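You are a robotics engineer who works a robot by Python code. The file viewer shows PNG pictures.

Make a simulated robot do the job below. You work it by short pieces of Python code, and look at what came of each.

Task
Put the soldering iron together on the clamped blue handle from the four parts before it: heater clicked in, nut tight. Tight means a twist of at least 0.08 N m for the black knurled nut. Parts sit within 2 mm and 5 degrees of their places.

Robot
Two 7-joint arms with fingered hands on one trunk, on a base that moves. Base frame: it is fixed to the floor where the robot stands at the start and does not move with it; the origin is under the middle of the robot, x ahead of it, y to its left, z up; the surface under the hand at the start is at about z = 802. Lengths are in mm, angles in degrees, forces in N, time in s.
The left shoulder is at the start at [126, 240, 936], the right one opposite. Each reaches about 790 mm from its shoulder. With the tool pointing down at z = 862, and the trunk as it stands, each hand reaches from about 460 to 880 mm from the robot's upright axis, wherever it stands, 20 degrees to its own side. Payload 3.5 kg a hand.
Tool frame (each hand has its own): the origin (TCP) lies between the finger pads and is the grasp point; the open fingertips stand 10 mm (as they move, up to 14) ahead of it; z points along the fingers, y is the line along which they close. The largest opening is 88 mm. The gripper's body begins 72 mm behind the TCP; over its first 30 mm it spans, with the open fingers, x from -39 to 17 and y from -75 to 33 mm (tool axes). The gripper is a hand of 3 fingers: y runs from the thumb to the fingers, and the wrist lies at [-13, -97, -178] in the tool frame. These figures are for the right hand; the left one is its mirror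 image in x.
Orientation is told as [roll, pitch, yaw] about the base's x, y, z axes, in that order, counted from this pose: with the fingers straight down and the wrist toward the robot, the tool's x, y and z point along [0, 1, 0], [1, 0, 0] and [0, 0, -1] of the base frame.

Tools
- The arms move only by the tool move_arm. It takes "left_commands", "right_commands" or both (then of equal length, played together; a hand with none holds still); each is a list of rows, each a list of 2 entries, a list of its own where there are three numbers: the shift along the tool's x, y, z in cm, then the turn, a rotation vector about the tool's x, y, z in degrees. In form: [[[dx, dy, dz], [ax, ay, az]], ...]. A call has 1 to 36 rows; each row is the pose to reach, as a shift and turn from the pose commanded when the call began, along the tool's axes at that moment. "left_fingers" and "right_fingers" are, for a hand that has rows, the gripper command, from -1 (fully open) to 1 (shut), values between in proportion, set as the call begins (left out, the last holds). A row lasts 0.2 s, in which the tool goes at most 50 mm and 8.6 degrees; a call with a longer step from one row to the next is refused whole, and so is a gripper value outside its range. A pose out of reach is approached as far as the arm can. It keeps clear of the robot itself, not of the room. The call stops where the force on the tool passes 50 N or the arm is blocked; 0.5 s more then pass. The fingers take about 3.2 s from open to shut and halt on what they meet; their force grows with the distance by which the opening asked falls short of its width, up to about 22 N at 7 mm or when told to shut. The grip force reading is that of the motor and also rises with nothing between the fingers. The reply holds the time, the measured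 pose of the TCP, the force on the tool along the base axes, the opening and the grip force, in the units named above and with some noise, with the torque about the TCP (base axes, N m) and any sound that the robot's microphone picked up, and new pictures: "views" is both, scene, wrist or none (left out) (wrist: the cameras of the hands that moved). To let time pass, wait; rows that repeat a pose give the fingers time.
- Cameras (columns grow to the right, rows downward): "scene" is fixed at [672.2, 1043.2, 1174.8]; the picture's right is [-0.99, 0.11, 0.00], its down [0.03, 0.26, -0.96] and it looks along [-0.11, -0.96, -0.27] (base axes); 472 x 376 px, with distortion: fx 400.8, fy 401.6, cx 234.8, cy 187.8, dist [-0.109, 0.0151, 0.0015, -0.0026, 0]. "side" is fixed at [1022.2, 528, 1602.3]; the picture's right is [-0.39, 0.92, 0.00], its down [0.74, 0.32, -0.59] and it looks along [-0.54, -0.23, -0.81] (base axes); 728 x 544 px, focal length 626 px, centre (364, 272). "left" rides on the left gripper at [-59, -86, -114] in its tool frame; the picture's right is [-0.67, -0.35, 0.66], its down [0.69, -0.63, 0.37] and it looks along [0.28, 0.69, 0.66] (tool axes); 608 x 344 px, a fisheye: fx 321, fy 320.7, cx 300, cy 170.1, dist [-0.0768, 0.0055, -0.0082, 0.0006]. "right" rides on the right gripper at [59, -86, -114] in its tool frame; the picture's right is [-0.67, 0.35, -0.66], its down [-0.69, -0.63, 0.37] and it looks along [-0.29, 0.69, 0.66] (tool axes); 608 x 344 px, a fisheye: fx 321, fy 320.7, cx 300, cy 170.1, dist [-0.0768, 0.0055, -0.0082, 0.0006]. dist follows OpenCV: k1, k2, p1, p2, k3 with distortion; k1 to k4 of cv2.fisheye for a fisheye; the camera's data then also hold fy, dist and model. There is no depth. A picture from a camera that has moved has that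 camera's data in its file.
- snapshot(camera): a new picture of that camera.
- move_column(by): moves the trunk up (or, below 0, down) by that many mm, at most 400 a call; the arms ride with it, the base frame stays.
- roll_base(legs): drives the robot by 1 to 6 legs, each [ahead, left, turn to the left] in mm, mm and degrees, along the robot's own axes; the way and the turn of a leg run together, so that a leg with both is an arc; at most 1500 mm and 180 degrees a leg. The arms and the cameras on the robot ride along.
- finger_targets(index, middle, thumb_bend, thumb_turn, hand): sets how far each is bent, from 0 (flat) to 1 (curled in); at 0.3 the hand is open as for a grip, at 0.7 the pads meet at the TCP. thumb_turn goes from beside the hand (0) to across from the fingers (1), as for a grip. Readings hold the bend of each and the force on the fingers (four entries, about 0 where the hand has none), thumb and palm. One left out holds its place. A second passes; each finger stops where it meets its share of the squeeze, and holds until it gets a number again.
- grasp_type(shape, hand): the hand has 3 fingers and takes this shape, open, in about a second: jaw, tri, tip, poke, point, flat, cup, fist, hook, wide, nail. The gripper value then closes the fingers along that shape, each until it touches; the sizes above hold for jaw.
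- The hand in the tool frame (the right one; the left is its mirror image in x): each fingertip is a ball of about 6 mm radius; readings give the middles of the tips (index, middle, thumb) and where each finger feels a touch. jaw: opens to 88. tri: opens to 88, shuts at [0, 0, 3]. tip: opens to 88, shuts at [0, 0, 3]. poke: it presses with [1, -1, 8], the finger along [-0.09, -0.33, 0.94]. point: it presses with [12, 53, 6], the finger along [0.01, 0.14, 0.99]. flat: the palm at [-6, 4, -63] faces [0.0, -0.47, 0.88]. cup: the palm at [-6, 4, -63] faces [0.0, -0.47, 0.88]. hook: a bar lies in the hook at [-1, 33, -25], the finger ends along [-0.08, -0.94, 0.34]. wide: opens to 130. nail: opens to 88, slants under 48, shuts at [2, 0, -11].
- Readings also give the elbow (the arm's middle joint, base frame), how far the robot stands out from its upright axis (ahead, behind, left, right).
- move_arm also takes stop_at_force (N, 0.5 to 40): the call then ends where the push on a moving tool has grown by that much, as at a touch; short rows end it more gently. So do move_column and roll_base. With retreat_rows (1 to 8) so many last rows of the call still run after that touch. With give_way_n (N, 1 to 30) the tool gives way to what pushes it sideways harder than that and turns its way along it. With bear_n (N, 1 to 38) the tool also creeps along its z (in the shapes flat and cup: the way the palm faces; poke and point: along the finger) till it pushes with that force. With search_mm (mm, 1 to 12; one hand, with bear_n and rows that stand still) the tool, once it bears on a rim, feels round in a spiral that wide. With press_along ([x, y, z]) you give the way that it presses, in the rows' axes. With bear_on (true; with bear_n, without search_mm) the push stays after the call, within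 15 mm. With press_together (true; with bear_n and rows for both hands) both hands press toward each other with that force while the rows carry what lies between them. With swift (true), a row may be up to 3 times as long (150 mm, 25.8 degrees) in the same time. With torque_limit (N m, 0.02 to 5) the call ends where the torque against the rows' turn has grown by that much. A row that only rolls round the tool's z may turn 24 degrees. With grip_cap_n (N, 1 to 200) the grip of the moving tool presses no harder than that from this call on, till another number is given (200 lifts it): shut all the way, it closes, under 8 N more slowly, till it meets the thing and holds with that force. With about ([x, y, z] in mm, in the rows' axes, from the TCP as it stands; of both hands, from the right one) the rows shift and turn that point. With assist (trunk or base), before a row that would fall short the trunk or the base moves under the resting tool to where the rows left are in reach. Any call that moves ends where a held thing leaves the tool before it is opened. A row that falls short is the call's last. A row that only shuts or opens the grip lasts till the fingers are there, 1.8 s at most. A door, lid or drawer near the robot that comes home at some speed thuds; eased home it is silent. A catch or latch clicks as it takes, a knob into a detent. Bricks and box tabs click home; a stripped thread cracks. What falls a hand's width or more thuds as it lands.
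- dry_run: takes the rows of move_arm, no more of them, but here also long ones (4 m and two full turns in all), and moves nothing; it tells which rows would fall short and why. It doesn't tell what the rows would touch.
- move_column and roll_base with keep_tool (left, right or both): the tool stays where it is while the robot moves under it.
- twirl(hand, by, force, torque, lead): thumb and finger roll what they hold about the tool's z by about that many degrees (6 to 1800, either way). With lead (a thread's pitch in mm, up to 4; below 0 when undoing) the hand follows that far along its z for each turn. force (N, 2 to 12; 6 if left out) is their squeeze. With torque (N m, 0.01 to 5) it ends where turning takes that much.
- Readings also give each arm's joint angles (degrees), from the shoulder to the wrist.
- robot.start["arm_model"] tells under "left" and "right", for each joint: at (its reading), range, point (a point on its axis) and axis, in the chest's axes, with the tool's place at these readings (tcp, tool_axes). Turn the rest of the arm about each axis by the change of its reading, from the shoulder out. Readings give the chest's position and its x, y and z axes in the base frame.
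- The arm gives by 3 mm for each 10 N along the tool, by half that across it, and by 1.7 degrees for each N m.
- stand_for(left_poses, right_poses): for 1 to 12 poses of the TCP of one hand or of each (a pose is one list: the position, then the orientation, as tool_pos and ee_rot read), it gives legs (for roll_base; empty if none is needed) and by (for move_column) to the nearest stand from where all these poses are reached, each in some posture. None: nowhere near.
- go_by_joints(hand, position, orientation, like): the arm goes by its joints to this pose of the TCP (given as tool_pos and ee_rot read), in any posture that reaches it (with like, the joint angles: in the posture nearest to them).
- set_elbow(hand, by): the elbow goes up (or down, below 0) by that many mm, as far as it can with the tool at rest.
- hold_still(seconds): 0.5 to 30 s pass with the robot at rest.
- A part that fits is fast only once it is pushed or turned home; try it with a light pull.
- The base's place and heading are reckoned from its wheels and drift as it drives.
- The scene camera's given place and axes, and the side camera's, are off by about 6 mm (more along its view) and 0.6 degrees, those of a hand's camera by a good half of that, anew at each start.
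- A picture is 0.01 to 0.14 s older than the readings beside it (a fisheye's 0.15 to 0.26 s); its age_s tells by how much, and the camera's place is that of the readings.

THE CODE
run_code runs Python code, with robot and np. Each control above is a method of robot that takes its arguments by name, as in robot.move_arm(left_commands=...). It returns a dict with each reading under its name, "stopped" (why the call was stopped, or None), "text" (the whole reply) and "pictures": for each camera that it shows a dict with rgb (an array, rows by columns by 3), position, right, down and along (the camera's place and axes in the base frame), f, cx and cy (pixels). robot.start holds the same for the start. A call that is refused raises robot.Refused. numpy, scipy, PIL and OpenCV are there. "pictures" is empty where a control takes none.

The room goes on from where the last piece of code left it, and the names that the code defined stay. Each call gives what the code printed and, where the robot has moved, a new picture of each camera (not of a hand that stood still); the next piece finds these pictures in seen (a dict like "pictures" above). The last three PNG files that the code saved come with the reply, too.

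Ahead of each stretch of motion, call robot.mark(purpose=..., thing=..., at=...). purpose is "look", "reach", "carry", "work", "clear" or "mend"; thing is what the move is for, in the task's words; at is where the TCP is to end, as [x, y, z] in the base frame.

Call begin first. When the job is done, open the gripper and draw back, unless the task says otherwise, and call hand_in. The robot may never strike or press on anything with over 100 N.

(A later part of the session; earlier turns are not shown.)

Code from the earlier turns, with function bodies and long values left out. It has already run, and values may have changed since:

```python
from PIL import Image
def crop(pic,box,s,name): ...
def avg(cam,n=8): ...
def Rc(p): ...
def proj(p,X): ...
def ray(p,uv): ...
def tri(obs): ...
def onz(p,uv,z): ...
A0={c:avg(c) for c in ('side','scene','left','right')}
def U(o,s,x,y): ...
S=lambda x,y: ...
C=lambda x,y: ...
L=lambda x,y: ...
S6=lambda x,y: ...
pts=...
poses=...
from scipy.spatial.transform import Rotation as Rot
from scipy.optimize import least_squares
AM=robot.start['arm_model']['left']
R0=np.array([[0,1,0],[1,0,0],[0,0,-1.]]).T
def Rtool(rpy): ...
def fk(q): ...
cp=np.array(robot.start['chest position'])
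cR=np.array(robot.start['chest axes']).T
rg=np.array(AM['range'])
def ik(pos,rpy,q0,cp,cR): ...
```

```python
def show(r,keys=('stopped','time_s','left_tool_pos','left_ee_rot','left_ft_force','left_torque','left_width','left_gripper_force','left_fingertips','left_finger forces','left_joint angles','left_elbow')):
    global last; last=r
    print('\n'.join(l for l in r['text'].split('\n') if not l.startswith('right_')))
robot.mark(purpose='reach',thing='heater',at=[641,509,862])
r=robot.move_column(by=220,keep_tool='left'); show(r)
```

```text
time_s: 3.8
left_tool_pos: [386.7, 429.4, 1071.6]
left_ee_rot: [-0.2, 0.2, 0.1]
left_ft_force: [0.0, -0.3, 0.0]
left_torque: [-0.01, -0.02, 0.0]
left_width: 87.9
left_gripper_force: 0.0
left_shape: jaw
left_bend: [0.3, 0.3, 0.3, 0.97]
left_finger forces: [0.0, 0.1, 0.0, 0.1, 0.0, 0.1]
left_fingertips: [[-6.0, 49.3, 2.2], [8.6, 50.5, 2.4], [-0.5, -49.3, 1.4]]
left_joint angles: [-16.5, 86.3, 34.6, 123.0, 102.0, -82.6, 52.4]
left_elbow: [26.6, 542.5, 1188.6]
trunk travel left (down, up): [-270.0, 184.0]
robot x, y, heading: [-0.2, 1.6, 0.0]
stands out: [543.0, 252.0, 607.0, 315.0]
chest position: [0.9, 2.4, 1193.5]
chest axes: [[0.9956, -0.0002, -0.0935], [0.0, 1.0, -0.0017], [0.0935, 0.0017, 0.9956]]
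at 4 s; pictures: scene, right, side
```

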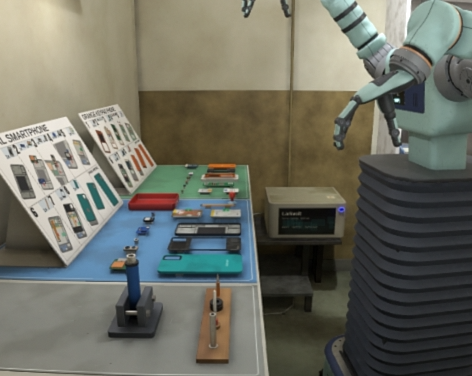

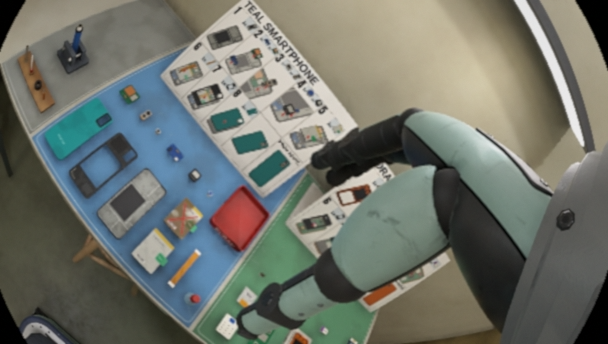

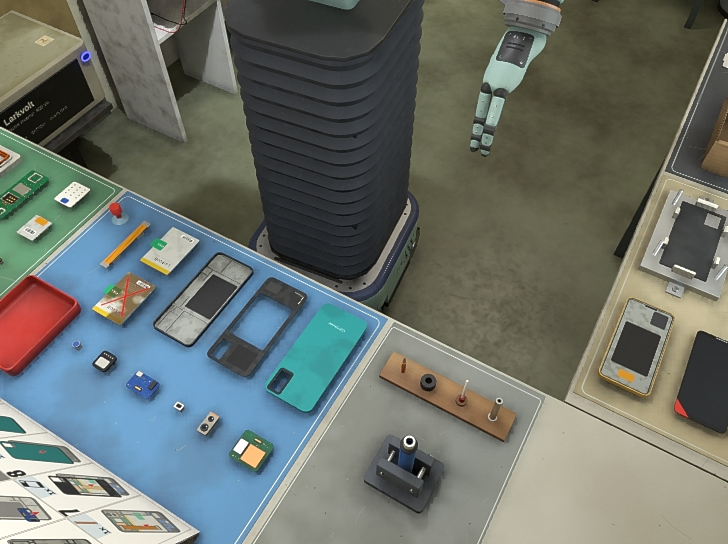

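```python
cp=np.array(r['chest position']); cR=np.array(r['chest axes']).T
A1={c:avg(c) for c in ('side','scene','left','right')}; r1=r
for d,yaw in [((200,120,0),0),((200,160,0),0),((220,160,0),0),((220,200,0),0),((220,160,0),30),((220,160,0),-30)]:
    print(d,yaw)
    q=np.array(r['left_joint angles'])
    for p in [[641,509,860],[763,473,1045],[763,473,915],[630,420,820],[646,555,850]]:
        q,e=ik(p,[0,0,yaw],q,cp+d,cR); print('  ',p,q.round(),round(e,1),(cR@fk(q)[2][3]+cp+d).round())
for uv in [(350,303),(375,298),(252,240)]: print(onz(A1['side'],uv,200),onz(A1['side'],uv,250))
print(tri([(A1['side'],(368,299)),(A1['left'],(579,272))]))
```

```text
(200, 120, 0) 0
   [641, 509, 860] [  4.  54.  -4. 112.  62. -76.  45.] 0.0 [ 270.  602. 1010.]
   [763, 473, 1045] [  45.   57.  -12.   96.   84. -104.   57.] 0.0 [ 429.  582. 1093.]
   [763, 473, 915] [ 33.  50. -15.  92.  66. -84.  47.] 0.0 [ 398.  569. 1033.]
   [630, 420, 820] [  7.  45. -17. 116.  47. -80.  58.] 0.0 [281. 568. 973.]
   [646, 555, 850] [  3.  58.  -3. 104.  66. -68.  35.] 0.0 [ 266.  614. 1026.]
(200, 160, 0) 0
   [641, 509, 860] [  7.  50.  -8. 116.  58. -82.  52.] 0.0 [281. 629. 996.]
   [763, 473, 1045] [  47.   53.  -14.   99.   82. -109.   64.] 0.0 [ 444.  605. 1084.]
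   [763, 473, 915] [ 35.  47. -18.  95.  63. -88.  53.] 0.0 [ 409.  595. 1025.]
   [630, 420, 820] [ 11.  43. -22. 118.  44. -85.  65.] 0.0 [298. 594. 964.]
   [646, 555, 850] [  5.  57.  -8. 109.  61. -71.  45.] 0.0 [ 274.  651. 1023.]
(220, 160, 0) 0
   [641, 509, 860] [  3.  51.  -6. 119.  58. -81.  53.] 0.0 [283. 634. 998.]
   [763, 473, 1045] [  45.   56.  -14.  104.   84. -109.   67.] 0.0 [ 450.  618. 1087.]
   [763, 473, 915] [ 32.  49. -18. 101.  64. -89.  56.] 0.0 [ 414.  607. 1026.]
   [630, 420, 820] [  8.  45. -23. 122.  43. -85.  67.] 0.0 [303. 603. 969.]
   [646, 555, 850] [  1.  60.  -7. 113.  60. -69.  47.] 0.0 [ 277.  659. 1033.]
(220, 200, 0) 0
   [641, 509, 860] [  6.  47. -11. 122.  54. -88.  59.] 0.0 [297. 658. 982.]
   [763, 473, 1045] [  47.   51.  -16.  106.   83. -115.   74.] 0.0 [ 469.  636. 1078.]
   [763, 473, 915] [ 35.  46. -22. 102.  62. -93.  63.] 0.0 [ 428.  629. 1019.]
   [630, 420, 820] [ 12.  41. -29. 122.  40. -91.  74.] 0.0 [324. 626. 959.]
   [646, 555, 850] [  5.  59. -13. 117.  56. -73.  56.] 0.0 [ 291.  695. 1028.]
(220, 160, 0) 30
   [641, 509, 860] [   8.   43.  -11.  122.   48. -108.   92.] 0.0 [304. 602. 968.]
   [763, 473, 1045] [  48.   45.  -13.  105.   81. -141.  108.] 0.0 [ 480.  573. 1061.]
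   [763, 473, 915] [  36.   44.  -23.  101.   58. -112.   97.] 0.0 [ 437.  582. 1019.]
   [630, 420, 820] [  15.   41.  -32.  121.   42. -113.  111.] 0.0 [338. 583. 961.]
   [646, 555, 850] [  8.  59. -16. 117.  50. -91.  94.] 0.0 [ 303.  655. 1031.]
(220, 160, 0) -30
   [641, 509, 860] [  4.  54.  -3. 111.  82. -73.   9.] 0.0 [ 287.  643. 1011.]
   [763, 473, 1045] [ 45.  59. -14.  96. 100. -96.  27.] 0.0 [ 444.  629. 1101.]
   [763, 473, 915] [ 33.  50. -15.  92.  85. -81.  14.] 0.0 [ 415.  611. 1034.]
   [630, 420, 820] [  6.  45. -15. 116.  64. -74.  21.] 0.0 [296. 606. 970.]
   [646, 555, 850] [  3.  54.   1. 103.  88. -73.  -2.] 0.0 [ 283.  644. 1011.]
[186.76 129.47 200.  ] [216.55 143.68 250.  ]
[145.47 184.9  200.  ] [176.73 197.14 250.  ]
[  99.2  -218.99  200.  ] [ 132.11 -192.35  250.  ]
(array([222.38, 202.76, 307.9 ]), [array([2.4, 0.8]), array([ 1.3, -1.9])])
at 4 s; pictures: none, as the robot has not moved
```

```python
r=robot.roll_base(legs=[[195,110,0]]); show(r); r2=r
A2={c:avg(c) for c in ('side','scene','left','right')}
```

```text
time_s: 6.2
left_tool_pos: [585.9, 541.3, 1072.8]
left_ee_rot: [-0.2, 0.2, 0.1]
left_ft_force: [-0.4, -0.1, -0.3]
left_torque: [0.03, -0.03, 0.01]
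left_width: 87.9
left_gripper_force: 0.0
left_shape: jaw
left_bend: [0.3, 0.3, 0.3, 0.97]
left_finger forces: [0.0, 0.0, 0.0, 0.0, 0.0, 0.0]
left_fingertips: [[-6.0, 49.3, 2.2], [8.6, 50.5, 2.4], [-0.5, -49.3, 1.4]]
left_joint angles: [-16.6, 86.2, 34.9, 123.1, 102.1, -82.9, 52.5]
left_elbow: [223.3, 651.7, 1186.5]
trunk travel left (down, up): [-270.0, 185.0]
robot x, y, heading: [196.3, 111.8, -0.1]
stands out: [545.0, 261.0, 608.0, 314.0]
chest position: [198.9, 113.5, 1194.1]
chest axes: [[0.9955, -0.0002, -0.0948], [0.0, 1.0, -0.0023], [0.0948, 0.0023, 0.9955]]
at 6 s; pictures: scene, right, left, side
```

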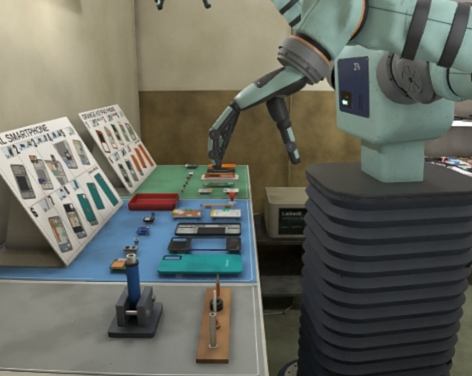

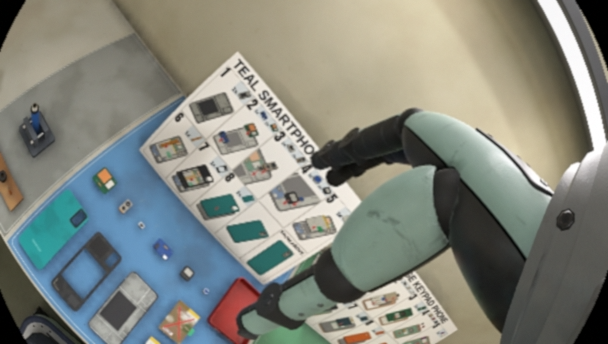

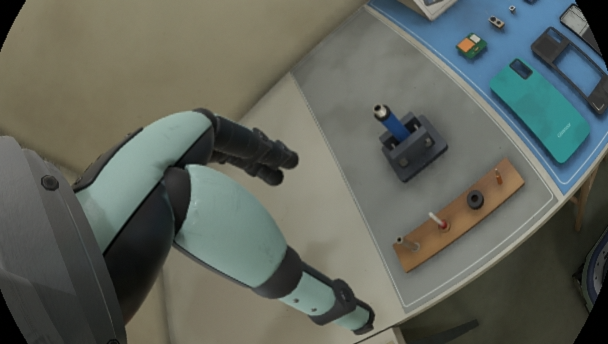

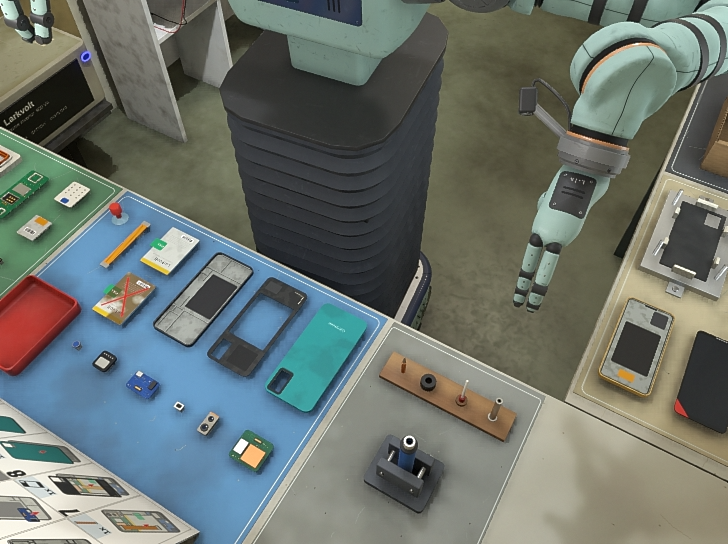

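```python
LL=[robot.snapshot(camera='left')['pictures']['left'] for _ in range(6)]
print(np.array([l['position'] for l in LL])); print([l['along'].tolist() for l in LL])
def pose(r=None):
    r=r or last; return np.array(r['left_tool_pos'],float),Rtool(r['left_ee_rot'])
def gval(w): return float(np.clip(1-2*w/88,-1,1))
def rows_to(wps,rpy=None,step=30,astep=6,ease=True,frm=None):
    p0,Rn=frm or pose()
    W=np.vstack([p0]+[np.array(w,float) for w in wps])
    seg=np.linalg.norm(np.diff(W,axis=0),axis=1); s=np.r_[0,np.cumsum(seg)]
    rv=np.zeros(3) if rpy is None else Rot.from_matrix(Rn.T@Rtool(rpy)).as_rotvec(degrees=True)
    k=1.5 if ease else 1
    n=int(max(1,np.ceil(k*s[-1]/step),np.ceil(k*np.linalg.norm(rv)/astep)))
    rows=[]
    for i in range(1,n+1):
        u=i/n
        if ease: u=u*u*(3-2*u)
        p=np.array([np.interp(u*s[-1],s,W[:,j]) for j in range(3)])
        rows.append([(Rn.T@(p-p0)/10).tolist(),(rv*u).tolist()])
    return rows
r=robot.grasp_type(shape='tip',hand='left'); show(r)
r=robot.move_arm(left_commands=rows_to([[622,520,965]],[0,0,0]),left_fingers=gval(30)); show(r); r3=r
A3={c:avg(c) for c in ('side','scene','left','right')}
```

```text
[[ 501.1  482.7 1186.2]
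 [ 501.1  482.7 1186.2]
 [ 501.1  482.7 1186.2]
 [ 501.1  482.7 1186.2]
 [ 501.1  482.7 1186.2]
 [ 501.1  482.7 1186.2]]
[[0.6918, 0.2851, -0.6634], [0.6918, 0.2851, -0.6634], [0.6918, 0.2851, -0.6634], [0.6918, 0.2851, -0.6634], [0.6918, 0.2851, -0.6634], [0.6918, 0.2851, -0.6634]]
time_s: 7.0
left_tool_pos: [583.4, 539.8, 1072.6]
left_ee_rot: [-0.2, 0.1, 0.1]
left_ft_force: [0.3, -0.1, 0.1]
left_torque: [-0.05, -0.01, 0.04]
left_width: 87.5
left_gripper_force: 0.1
left_shape: tip
left_bend: [0.3, 0.91, 0.3, 0.97]
left_finger forces: [0.1, 0.1, 0.1, 0.0, 0.0, 0.1]
left_fingertips: [[-0.9, 49.2, 2.4], [7.6, -2.2, -36.4], [-0.5, -49.3, 1.4]]
left_joint angles: [-16.5, 86.3, 34.8, 123.0, 102.1, -82.8, 52.4]
left_elbow: [223.3, 651.7, 1186.5]
trunk travel left (down, up): [-270.0, 185.0]
robot x, y, heading: [196.1, 111.6, -0.1]
stands out: [543.0, 261.0, 607.0, 315.0]
chest position: [196.8, 112.3, 1193.7]
chest axes: [[0.9957, -0.0001, -0.0932], [0.0, 1.0, -0.0015], [0.0932, 0.0015, 0.9956]]
time_s: 9.3
left_tool_pos: [622.7, 520.5, 966.9]
left_ee_rot: [-0.2, 0.1, 0.1]
left_ft_force: [0.1, 0.7, 0.3]
left_torque: [0.0, 0.0, -0.02]
left_width: 31.1
left_gripper_force: 0.1
left_shape: tip
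left_bend: [0.57, 0.93, 0.56, 1.0]
left_finger forces: [0.0, 0.1, 0.0, 0.0, 0.0, 0.0]
left_fingertips: [[-0.5, 19.7, 3.0], [6.7, -2.4, -39.2], [-0.3, -20.6, 2.0]]
left_joint angles: [0.6, 82.2, 0.4, 120.0, 79.5, -69.0, 54.7]
left_elbow: [262.8, 648.6, 1149.7]
left joints allow a turn about the tool's z of: [120.0, -70.0]
trunk travel left (down, up): [-270.0, 185.0]
robot x, y, heading: [196.1, 111.6, -0.1]
stands out: [544.0, 261.0, 609.0, 315.0]
chest position: [196.6, 112.0, 1196.1]
chest axes: [[0.9957, -0.0002, -0.0924], [0.0, 1.0, -0.0017], [0.0924, 0.0017, 0.9957]]
at 9 s; pictures: scene, left, side
```

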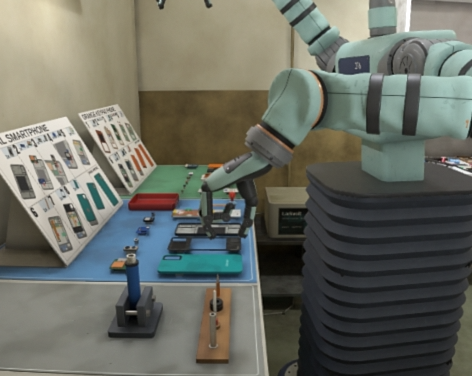

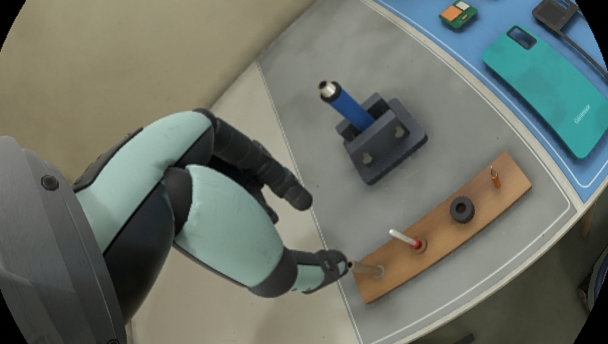

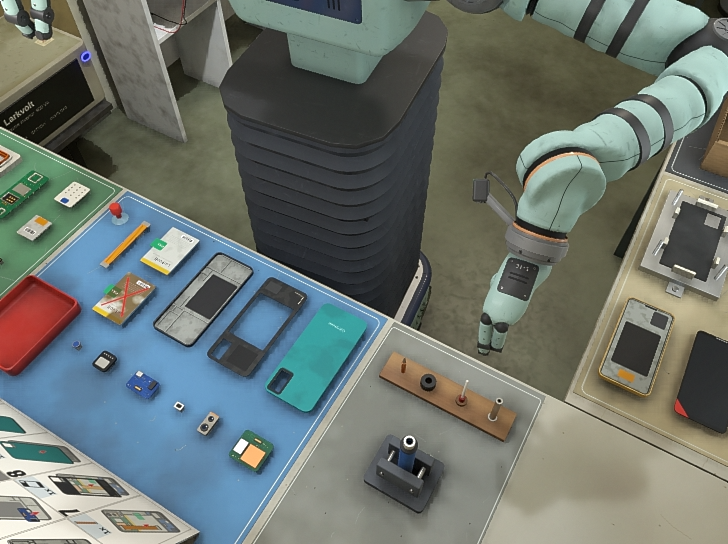

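```python
crop(A3['left'],(335,140,545,310),6,'a.png')
crop(A3['scene'],(185,150,275,250),10,'b.png')
crop(A3['left'],(270,65,440,235),7,'c.png')
```

```text
at 9 s; pictures: a.png, b.png, c.png
```

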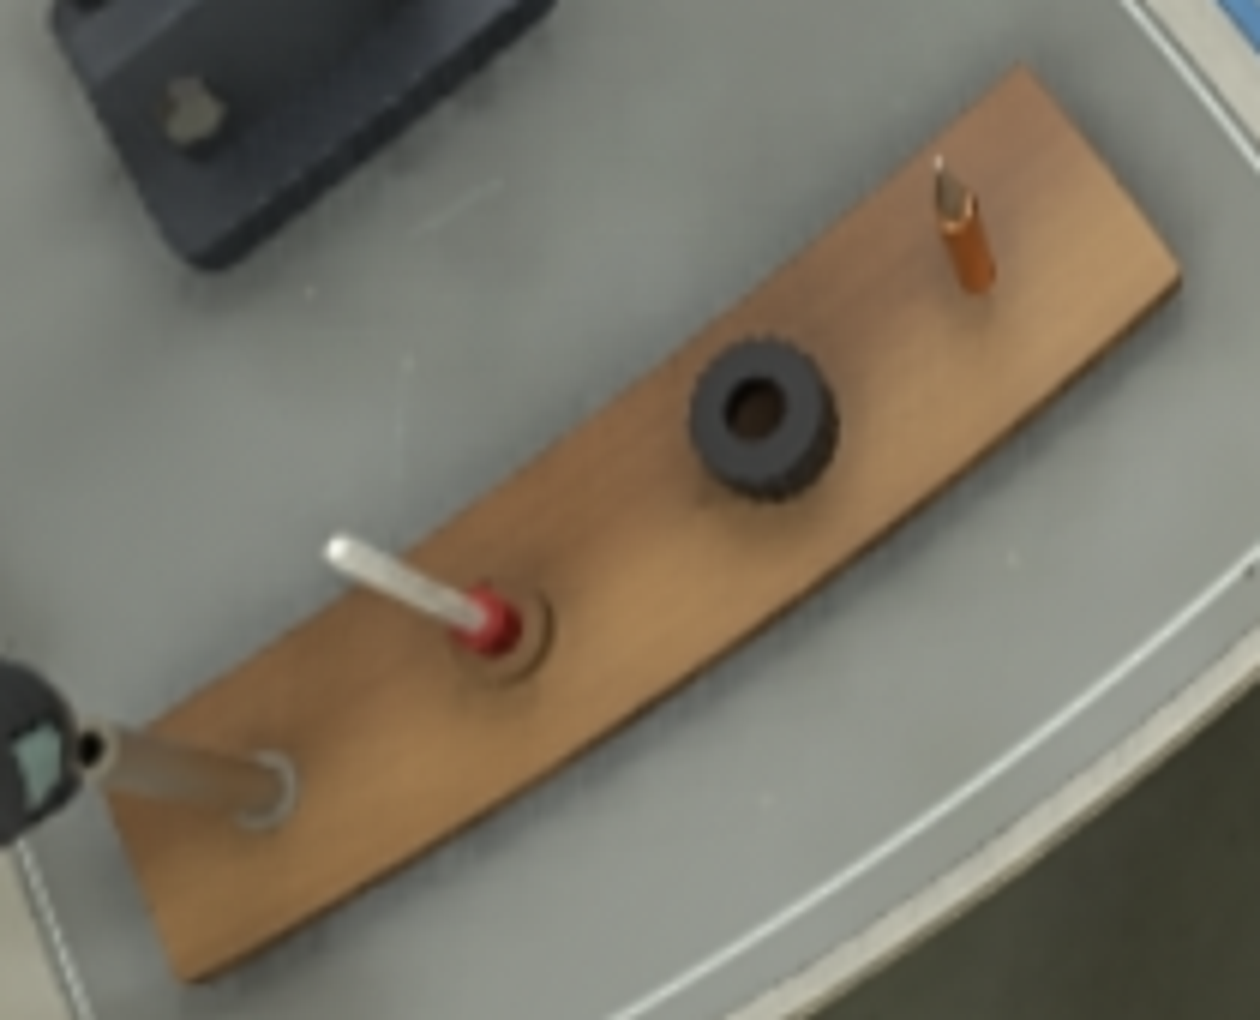

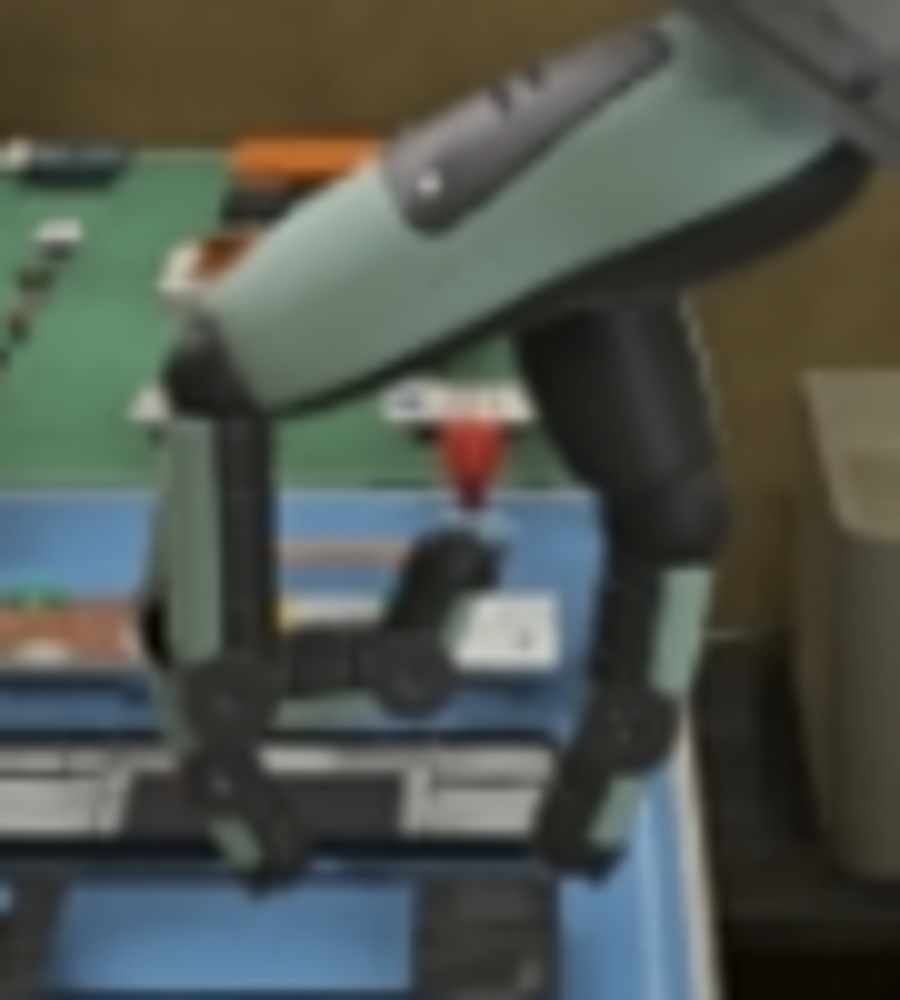

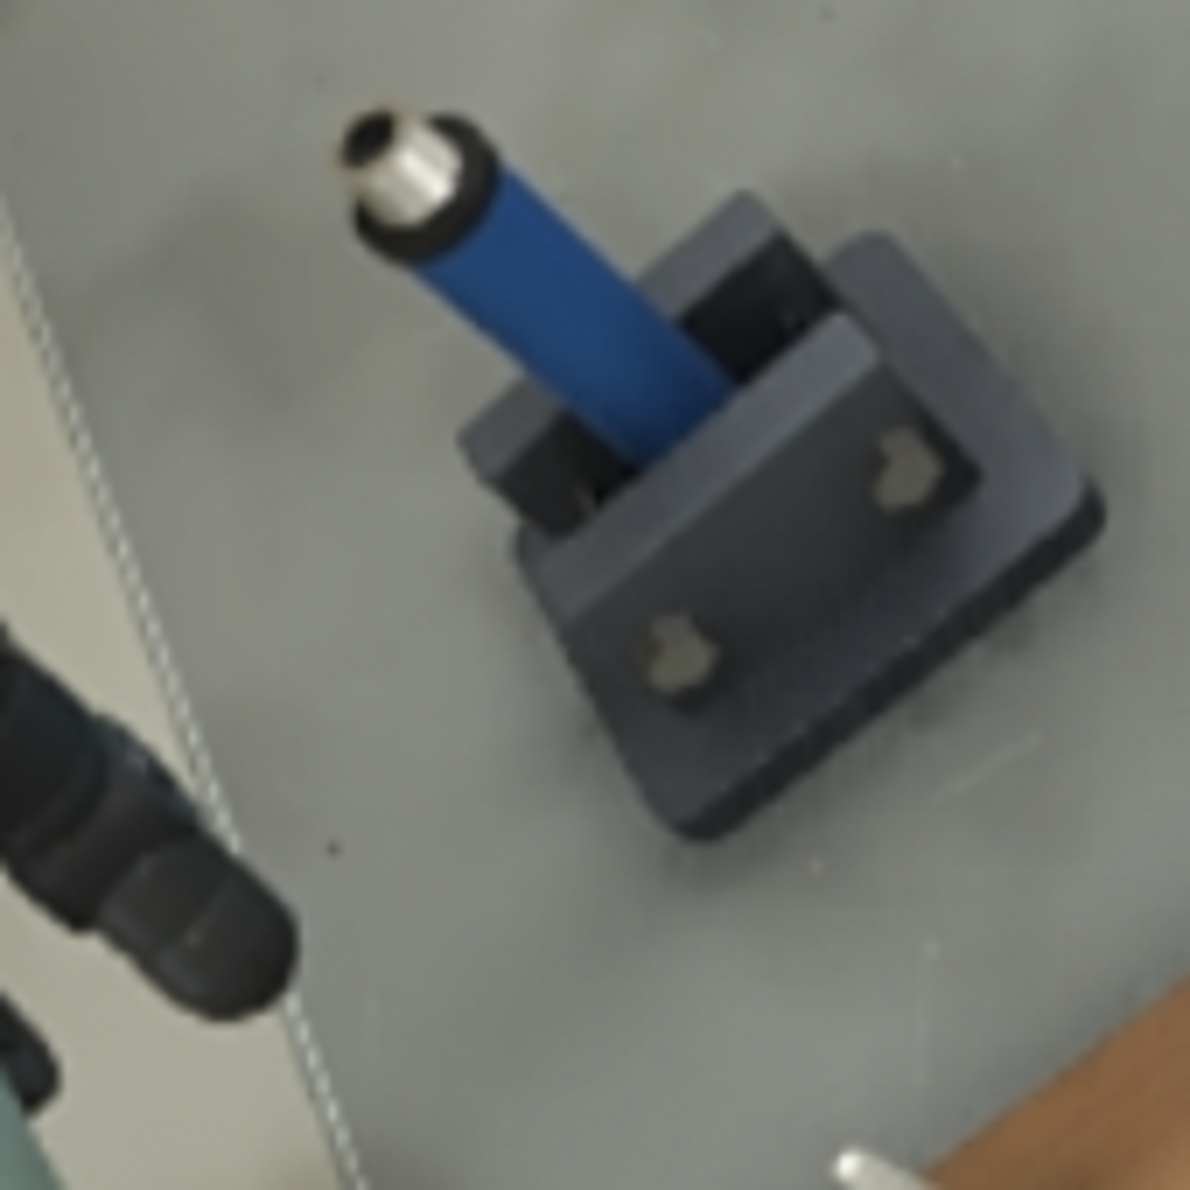

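```python
from PIL import ImageDraw
def ov(pic,box,s,name,curves=(),dots=(),gamma=1.0):
    a=(255*(pic['rgb']/255.)**gamma).astype(np.uint8)
    im=Image.fromarray(a).crop(box); im=im.resize((int(im.width*s),int(im.height*s)),Image.BICUBIC); d=ImageDraw.Draw(im)
    T=lambda uv:[tuple(x) for x in (np.atleast_2d(uv)+0.5-np.array(box[:2]))*s]
    for c in curves:
        for x,y in T(proj(pic,c)): d.ellipse([x-1,y-1,x+1,y+1],fill=(0,255,0))
    for c in dots:
        for x,y in T(proj(pic,c)): d.ellipse([x-2,y-2,x+2,y+2],fill=(255,0,255))
    if name: im.save(name)
    return im
def ring(c,r,n=(0,0,1),k=24):
    n=np.array(n,float); n/=np.linalg.norm(n); a=np.cross(n,[0.3,1,0.1]); a/=np.linalg.norm(a); b=np.cross(n,a)
    t=np.linspace(0,2*np.pi,k,endpoint=False); return np.array(c)+r*(np.outer(np.cos(t),a)+np.outer(np.sin(t),b))
def tips(r):
    p,R=pose(r); return p+np.array(r['left_fingertips'])@R.T
def balls(pic,r,rad=5.7): return [ring(t,rad,t-pic['position']) for t in tips(r)]
for rr,A in ((robot.start,A0),(r1,A1),(r2,A2),(r3,A3)):
    p,R=pose(rr); print(R.T@(A['left']['position']-p),(Rc(A['left'])@R).round(4).tolist())
crop(A2['left'],(360,95,535,280),6,'a.png')
ov(A2['left'],(240,130,390,344),6,'b.png',balls(A2['left'],r2),gamma=.6)
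ov(A3['left'],(260,170,370,300),9,'c.png',balls(A3['left'],r3),gamma=.6)
```

```text
[ -59.85  -86.4  -112.95] [[-0.6696, -0.3467, 0.6568], [0.6848, -0.6305, 0.3654], [0.2874, 0.6944, 0.6596]]
[ -58.25  -85.4  -113.3 ] [[-0.6684, -0.3479, 0.6574], [0.6863, -0.6292, 0.3648], [0.2868, 0.695, 0.6594]]
[ -58.85  -85.3  -112.9 ] [[-0.6695, -0.3478, 0.6564], [0.6855, -0.6297, 0.3655], [0.2862, 0.6946, 0.66]]
[ -57.25  -86.1  -113.35] [[-0.6701, -0.3474, 0.6559], [0.6851, -0.6295, 0.3665], [0.2856, 0.695, 0.6599]]
at 9 s; pictures: a.png, b.png, c.png
```

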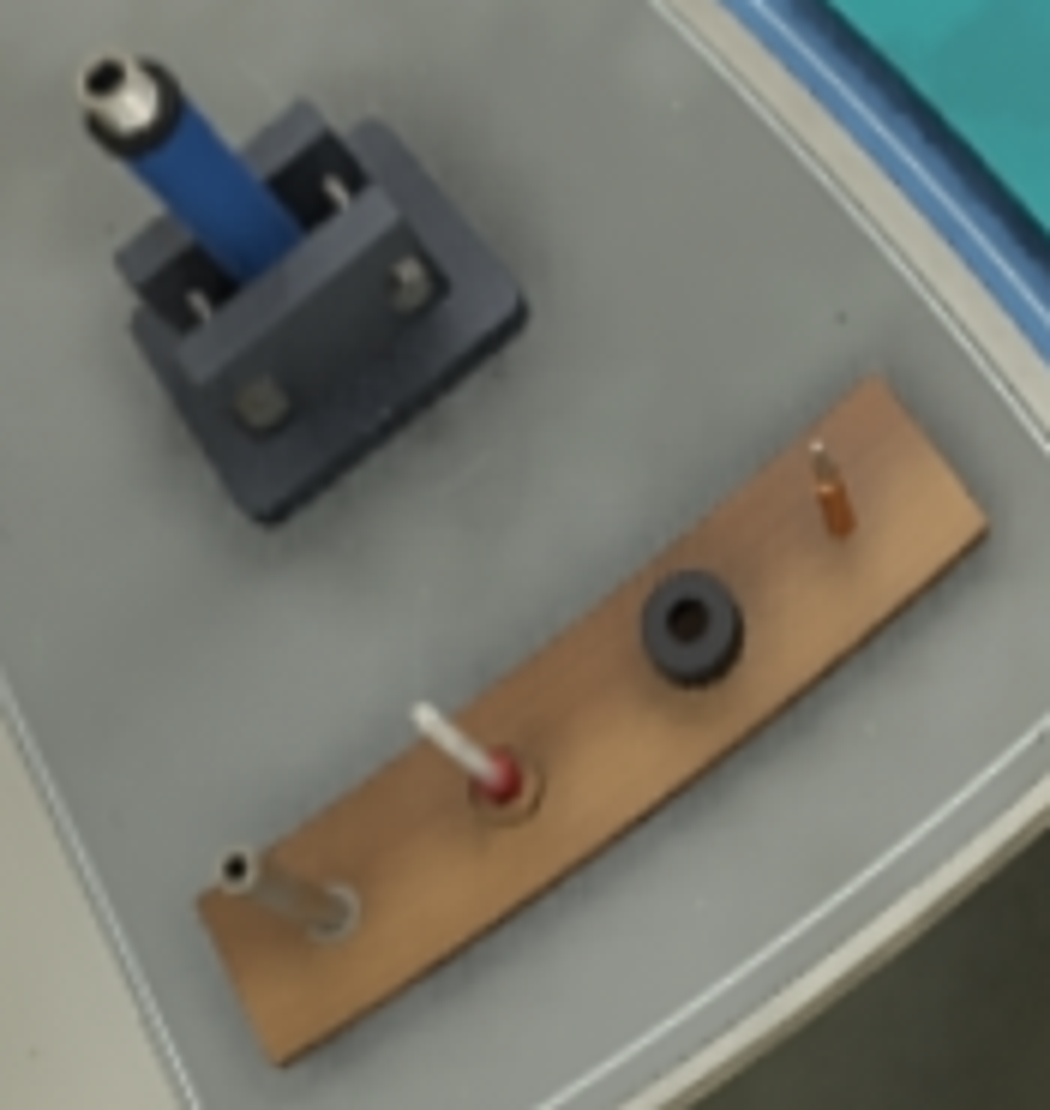

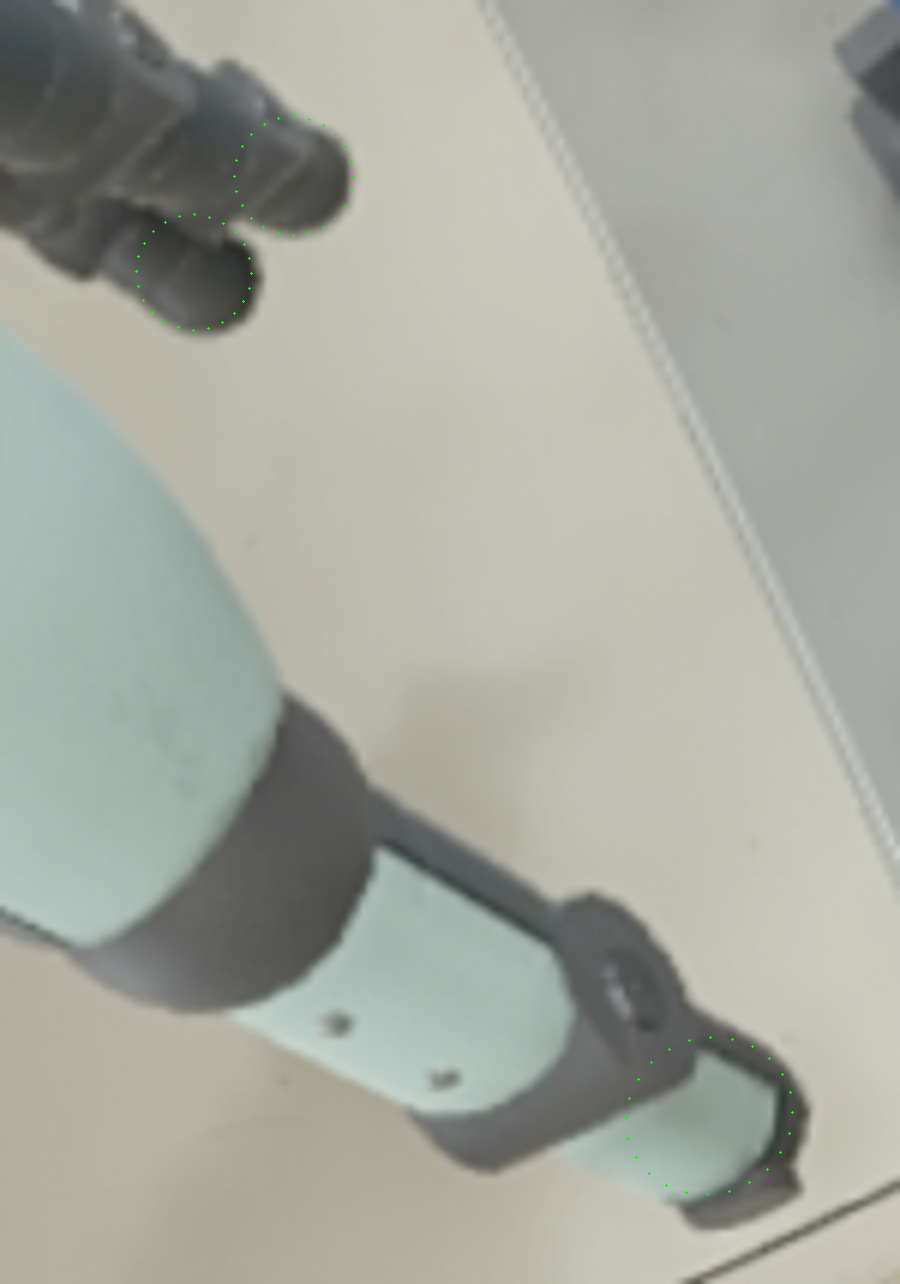

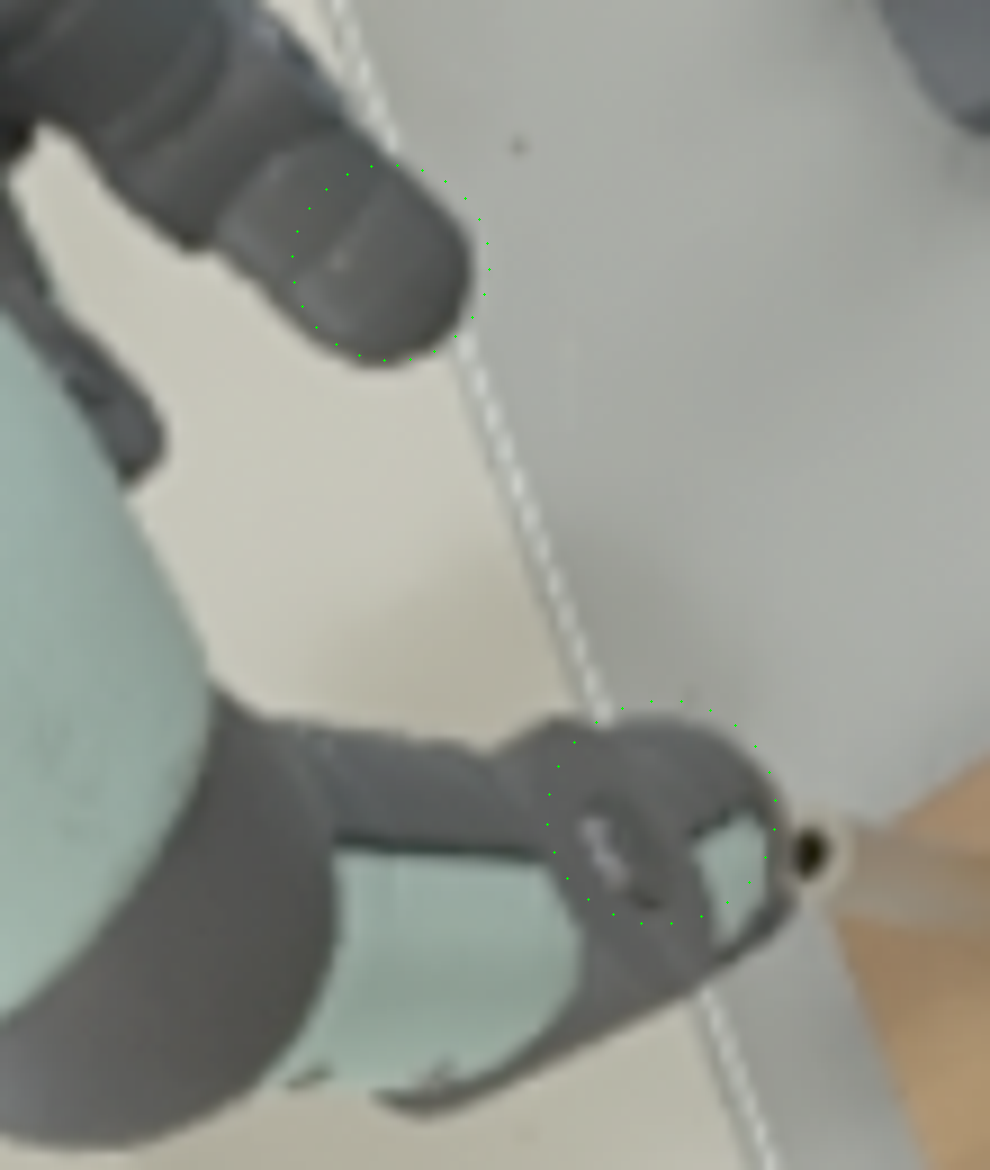

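```python
CT=np.array([-58.7,-85.9,-113.6])
Rct=np.mean([Rc(A['left'])@pose(rr)[1] for rr,A in ((robot.start,A0),(r1,A1),(r2,A2),(r3,A3))],0); u,s,vt=np.linalg.svd(Rct); Rct=u@vt
def cpose(pic):
    R=Rc(pic).T@Rct; return pic['position']-R@CT,R
def rpy_of(R): return Rot.from_matrix(R@R0.T).as_euler('xyz',degrees=True)
VIEWS={'side':A0['side'],'scene':A0['scene'],'L0':A0['left'],'L2':A2['left'],'L3':A3['left']}
OBS=[]
for k,v in pts.items():
    for c,uv in v.items():
        sg=0.25 if k in('mouth','nut_top','sl_top','heat_top') else 0.5
        if k=='nut_top' and c=='scene': sg=.7
        OBS.append((k,'L0' if c=='left' else c,uv,sg))
def add(view,o,s,**kw):
    for k,v in kw.items():
        OBS.append((k,view,U(o,s,v[0],v[1]),v[2] if len(v)>2 else (0.25 if k in('mouth','nut_top','sl_top','heat_top') or k[0]=='d' else 0.5)))
add('L2',(360,95),6,mouth=(105,78),tip_top=(816,446),tip_sh=(829,487),tip_bot=(841,521),nut_top=(687,619),heat_top=(421,713),heat_red=(494,774),sl_top=(236,868),sl_bot=(333,912),b1=(989,521),b2=(875,371),b3=(196,905),b4=(278,1064),d1=(841,317),d2=(677,104),d3=(869,729))
add('L3',(335,140),6,tip_top=(938,161),tip_sh=(958,214),tip_bot=(978,277),nut_top=(755,408),heat_top=(338,548),heat_red=(479,616),sl_top=(90,748),sl_bot=(261,790),b1=(1183,270),b2=(1022,62),b4=(186,982),d3=(1012,557),d4=(309,292),d5=(767,799))
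add('L3',(270,65),7,mouth=(369,138),d2=(957,161),d6=(334,848))
add('side',(385,345),9,d3=(374,130),d4=(483,959),d5=(670,238))
add('side',(350,335),6,d1=(122,309),d6=(909,791))
add('scene',(90,230),7,d6=(146,934,.6))
# points fixed in the tool frame, seen by the hand camera / fixed cameras
TOBS=[('L2',np.array([-6.0,49.3,2.2]),U((240,130),6,292,175),1.0),('L2',np.array([8.6,50.5,2.4]),U((240,130),6,202,275),1.0),('L3',np.array([-0.5,19.7,3.0]),U((260,170),9,377,268),1.0)]
FOBS=[('scene','L3',np.array([-0.5,19.7,3.0]),U((185,150),10,270,843),.8),('scene','L3',np.array([-0.3,-20.6,2.0]),U((185,150),10,577,832),.8)]
def adj(p,x):
    q=dict(p); R=Rc(p); q['position']=p['position']+R.T@x[:3]; R2=Rot.from_rotvec(x[3:6],degrees=True).as_matrix()@R
    q['right'],q['down'],q['along']=R2; return q
def odo(p,o):
    q=dict(p); Rz=Rot.from_euler('z',o[2],degrees=True).as_matrix(); c=np.array([196,112,0.])
    q['position']=Rz@(p['position']-c)+c+[o[0],o[1],0]
    for k in('right','down','along'): q[k]=Rz@p[k]
    return q
XS={}
def BA(verbose=True):
    global CAL,CV
    names=sorted({o[0] for o in OBS}); Ls=[v for v in VIEWS if v[0]=='L']
    X0=[XS[n] if n in XS else tri([(VIEWS[o[1]],o[2]) for o in OBS if o[0]==n])[0] for n in names]
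    sig=np.r_[[5,5,8,.5,.5,.5]*2,[2.5,2.5,4,.35,.35,.35],[4,4,.5],[.3,.3,.3,.04,.04,.04]*len(Ls)]
    n0=len(sig)
    def views(x):
        V={'side':adj(VIEWS['side'],x[:6]),'scene':adj(VIEWS['scene'],x[6:12])}
        for i,l in enumerate(Ls):
            V[l]=adj(VIEWS[l],x[12:18]+x[21+6*i:27+6*i])
        V['L0']=odo(V['L0'],x[18:21]); return V
    G={v:([names.index(o[0]) for o in OBS if o[1]==v],np.array([o[2] for o in OBS if o[1]==v]),np.array([o[3] for o in OBS if o[1]==v])) for v in VIEWS}
    CP={l:cpose(VIEWS[l]) for l in Ls}
    def f(x):
        V=views(x); X=x[n0:].reshape(-1,3); res=[x[:n0]/sig]
        for v,(idx,uv,sg) in G.items():
            if idx: res.append(((proj(V[v],X[idx])-uv)/sg[:,None]).ravel())
        for l,t,uv,sg in TOBS: res.append((proj(adj(VIEWS[l],x[12:18]),CP[l][0]+CP[l][1]@t)[0]-uv)/sg)
        for c,l,t,uv,sg in FOBS: res.append((proj(V[c],CP[l][0]+CP[l][1]@t)[0]-uv)/sg)
        D=dict(zip(names,X))
        for a,b in(('sl_top','sl_bot'),('tip_top','tip_bot'),('tip_sh','tip_bot')): res.append((D[a]-D[b])[:2]/.1)
        for grp in(['b1','b2','b3','b4'],[n for n in names if n[0]=='d']):
            z=np.array([D[n][2] for n in grp]); res.append((z-z.mean())/.1)
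        return np.concatenate(res)
    s=least_squares(f,np.r_[np.zeros(n0),np.ravel(X0)],loss='soft_l1',f_scale=2)
    x=s.x; sd=np.sqrt(np.diag(np.linalg.inv(s.jac.T@s.jac)))
    CAL={'side':x[:6],'scene':x[6:12],'left':x[12:18]}; CV=views(x)
    XS.update(zip(names,x[n0:].reshape(-1,3)))
    if verbose:
        print('cost',s.cost,len(s.fun)-len(x)); print(CAL,'odo',x[18:21],'sd left',sd[12:18]); print(x[21:n0].reshape(-1,6))
        for n,e in zip(names,sd[n0:].reshape(-1,3)): print(n,XS[n],e,[(o[1],(proj(CV[o[1]],XS[n])[0]-o[2]).round(1).tolist()) for o in OBS if o[0]==n and np.abs(proj(CV[o[1]],XS[n])[0]-o[2]).max()>.5])
BA()
print(cpose(A3['left'])[0],rpy_of(cpose(A3['left'])[1]))
```

```text
cost 1067.8039249918043 123
{'side': array([ 0.53,  5.79,  1.15, -0.14, -0.34, -0.08]), 'scene': array([ 1.81,  1.03, 17.29,  0.07, -0.  ,  0.28]), 'left': array([-0.06, -0.25,  1.78,  0.16, -0.07, -0.14])} odo [4.51 1.69 0.22] sd left [0.57 0.71 1.3  0.19 0.15 0.18]
[[-0.06 -0.03 -0.03 -0.01  0.01  0.01]
 [-0.19  0.23 -0.04  0.01  0.03  0.01]
 [ 0.29 -0.12  0.11  0.01 -0.05 -0.02]]
b1 [604.49 400.23 812.14] [1.01 1.05 1.23] [('side', [-0.4, 0.7]), ('L0', [-0.6, 0.1])]
b2 [647.35 395.64 812.14] [1.03 1.04 1.23] [('side', [0.1, 0.7])]
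b3 [669.21 581.44 812.12] [0.95 0.91 1.23] [('side', [1.1, -0.1]), ('L2', [0.1, -0.6])]
b4 [626.83 585.82 812.12] [0.89 0.88 1.23] []
d1 [664.64 390.24 806.88] [1.04 1.05 1.32] []
d2 [790.19 414.2  806.92] [1.8  1.37 1.33] [('L2', [-41.2, -4.7]), ('L3', [0.8, 0.8])]
d3 [595.11 447.16 806.92] [0.9  0.87 1.32] []
d4 [714.42 507.15 806.84] [1.07 0.85 1.32] [('L3', [-0.2, -0.7]), ('side', [0.5, -0.8])]
d5 [593.74 496.13 806.88] [0.88 0.8  1.32] []
d6 [767.61 578.41 806.99] [5.19 2.6  1.33] [('L3', [0.2, 12.4]), ('side', [-21.3, 44.9]), ('scene', [11.0, 1.1])]
heat_red [639.95 512.43 825.09] [0.89 0.78 1.4 ] []
heat_top [640.07 512.43 874.02] [0.75 0.65 0.95] []
mouth [760.7  476.28 917.81] [1.03 0.78 0.87] []
nut_top [634.53 462.86 826.63] [0.85 0.78 1.2 ] [('scene', [-0.3, -0.5])]
sl_bot [645.56 557.93 813.71] [0.78 0.71 1.27] []
sl_top [645.58 557.93 864.51] [0.77 0.7  0.97] []
tip_bot [629.2  424.33 813.03] [0.9  0.88 1.36] [('L2', [0.1, 0.6]), ('L3', [-0.1, -0.8])]
tip_sh [629.18 424.34 836.79] [0.9  0.88 1.28] [('scene', [0.0, 1.1]), ('L2', [-0.1, -0.6])]
tip_top [629.23 424.33 854.66] [0.9  0.88 1.17] []
[622.54 521.8  966.6 ] [-0.27  0.09  0.09]
at 9 s; pictures: none, as the robot has not moved
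```

```python
OBS[:]=[o for o in OBS if o[0] not in('d2','d6')]
BA(False); print({k:XS[k] for k in('heat_top','mouth','d3')})
def look():
    global A; A={c:avg(c,6) for c in ('side','scene','left')}
    p,R=cpose(A['left']); print('TCP',p,rpy_of(R)); return A
def cal(A,c): return adj(A[c],CAL[c])
def here(): return cpose(robot.snapshot(camera='left')['pictures']['left'])
def brief(r):
    global last; last=r
    print('\n'.join(l for l in r['text'].split('\n') if not l.startswith(('right_','chest','stands','robot x','trunk','left_elbow','left_shape'))))
def go(wps,rpy=None,step=30,astep=6,ease=True,hold=0,**kw):
    rows=rows_to(wps,rpy,step,astep,ease,frm=here()); rows+= [rows[-1]]*hold
    r=robot.move_arm(left_commands=rows,**kw); brief(r); return r
r4=go([[638,513,915],[640,512.7,892]],[0,0,0],left_fingers=gval(22)); A4=look()
pc=cal(A4,'left')
ov(pc,(290,120,560,300),4.5,'a.png',dots=[XS[k] for k in XS])
```

```text
{'heat_top': array([640.92, 512.43, 873.19]), 'mouth': array([761.8 , 476.11, 917.87]), 'd3': array([596.3 , 446.77, 803.98])}
time_s: 10.6
left_tool_pos: [640.1, 512.0, 893.2]
left_ee_rot: [0.2, -0.3, 0.2]
left_ft_force: [-0.4, 0.9, -0.5]
left_torque: [-0.01, 0.02, 0.0]
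left_width: 19.8
left_gripper_force: 0.1
left_bend: [0.59, 0.93, 0.61, 1.0]
left_finger forces: [0.0, 0.0, 0.0, 0.1, 0.0, 0.0]
left_fingertips: [[0.1, 17.0, 4.2], [7.5, -2.6, -38.8], [0.5, -17.6, 3.2]]
left_joint angles: [6.2, 71.0, -10.9, 114.1, 66.3, -66.7, 52.7]
left joints allow a turn about the tool's z of: [270.0, -80.0]
TCP [639.03 511.35 894.54] [ 0.28 -0.24  0.14]
at 11 s; pictures: scene, left, side, a.png
```

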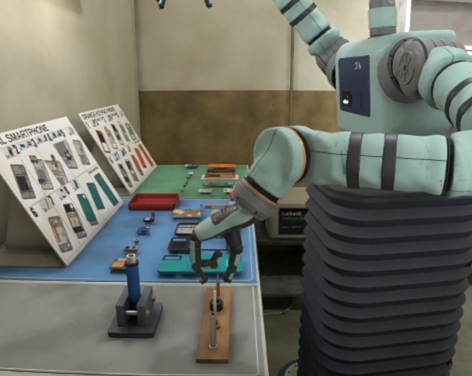

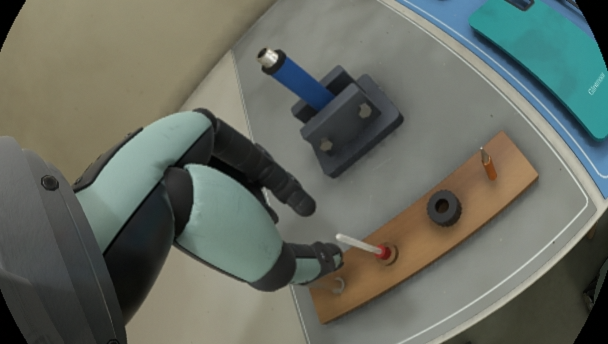

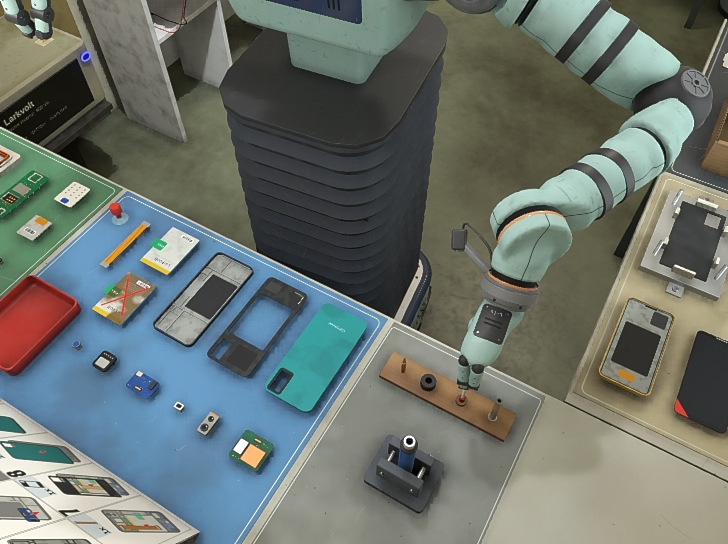

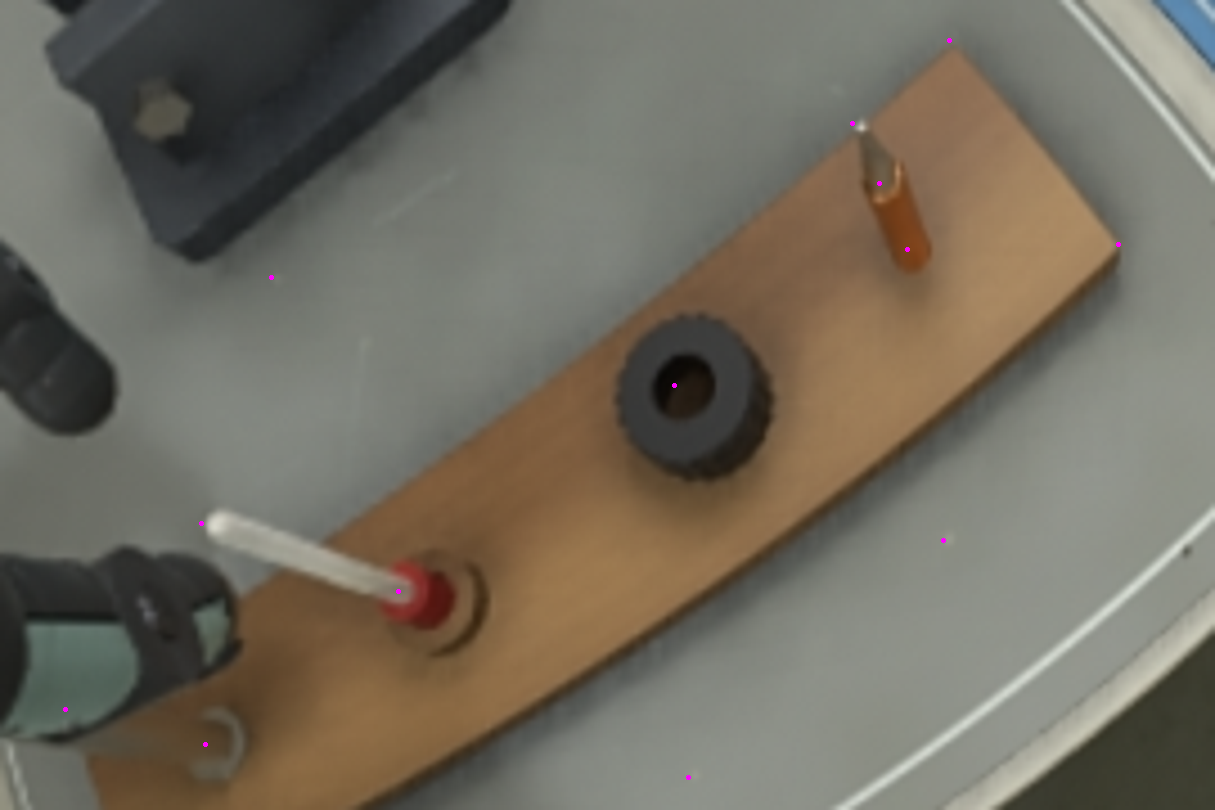

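```python
import time
time.sleep(0.6)
A4b=look()
print(np.abs(A4b['left']['rgb'].astype(int)-A4['left']['rgb']).max(),A4b['left']['position'],A4['left']['position'],A4b['left']['age_s'])
pc=cal(A4b,'left')
ov(pc,(285,180,425,310),9,'a.png',dots=[XS[k] for k in XS],gamma=.8)
ov(pc,(415,120,565,250),8,'b.png',dots=[XS[k] for k in XS])
ov(pc,(245,35,305,95),14,'c.png',dots=[XS[k] for k in XS])
```

```text
TCP [639.03 511.35 894.54] [ 0.28 -0.24  0.14]
6 [ 552.8  451.9 1007.5] [ 552.8  451.9 1007.5] 0.207
at 11 s; pictures: a.png, b.png, c.png
```

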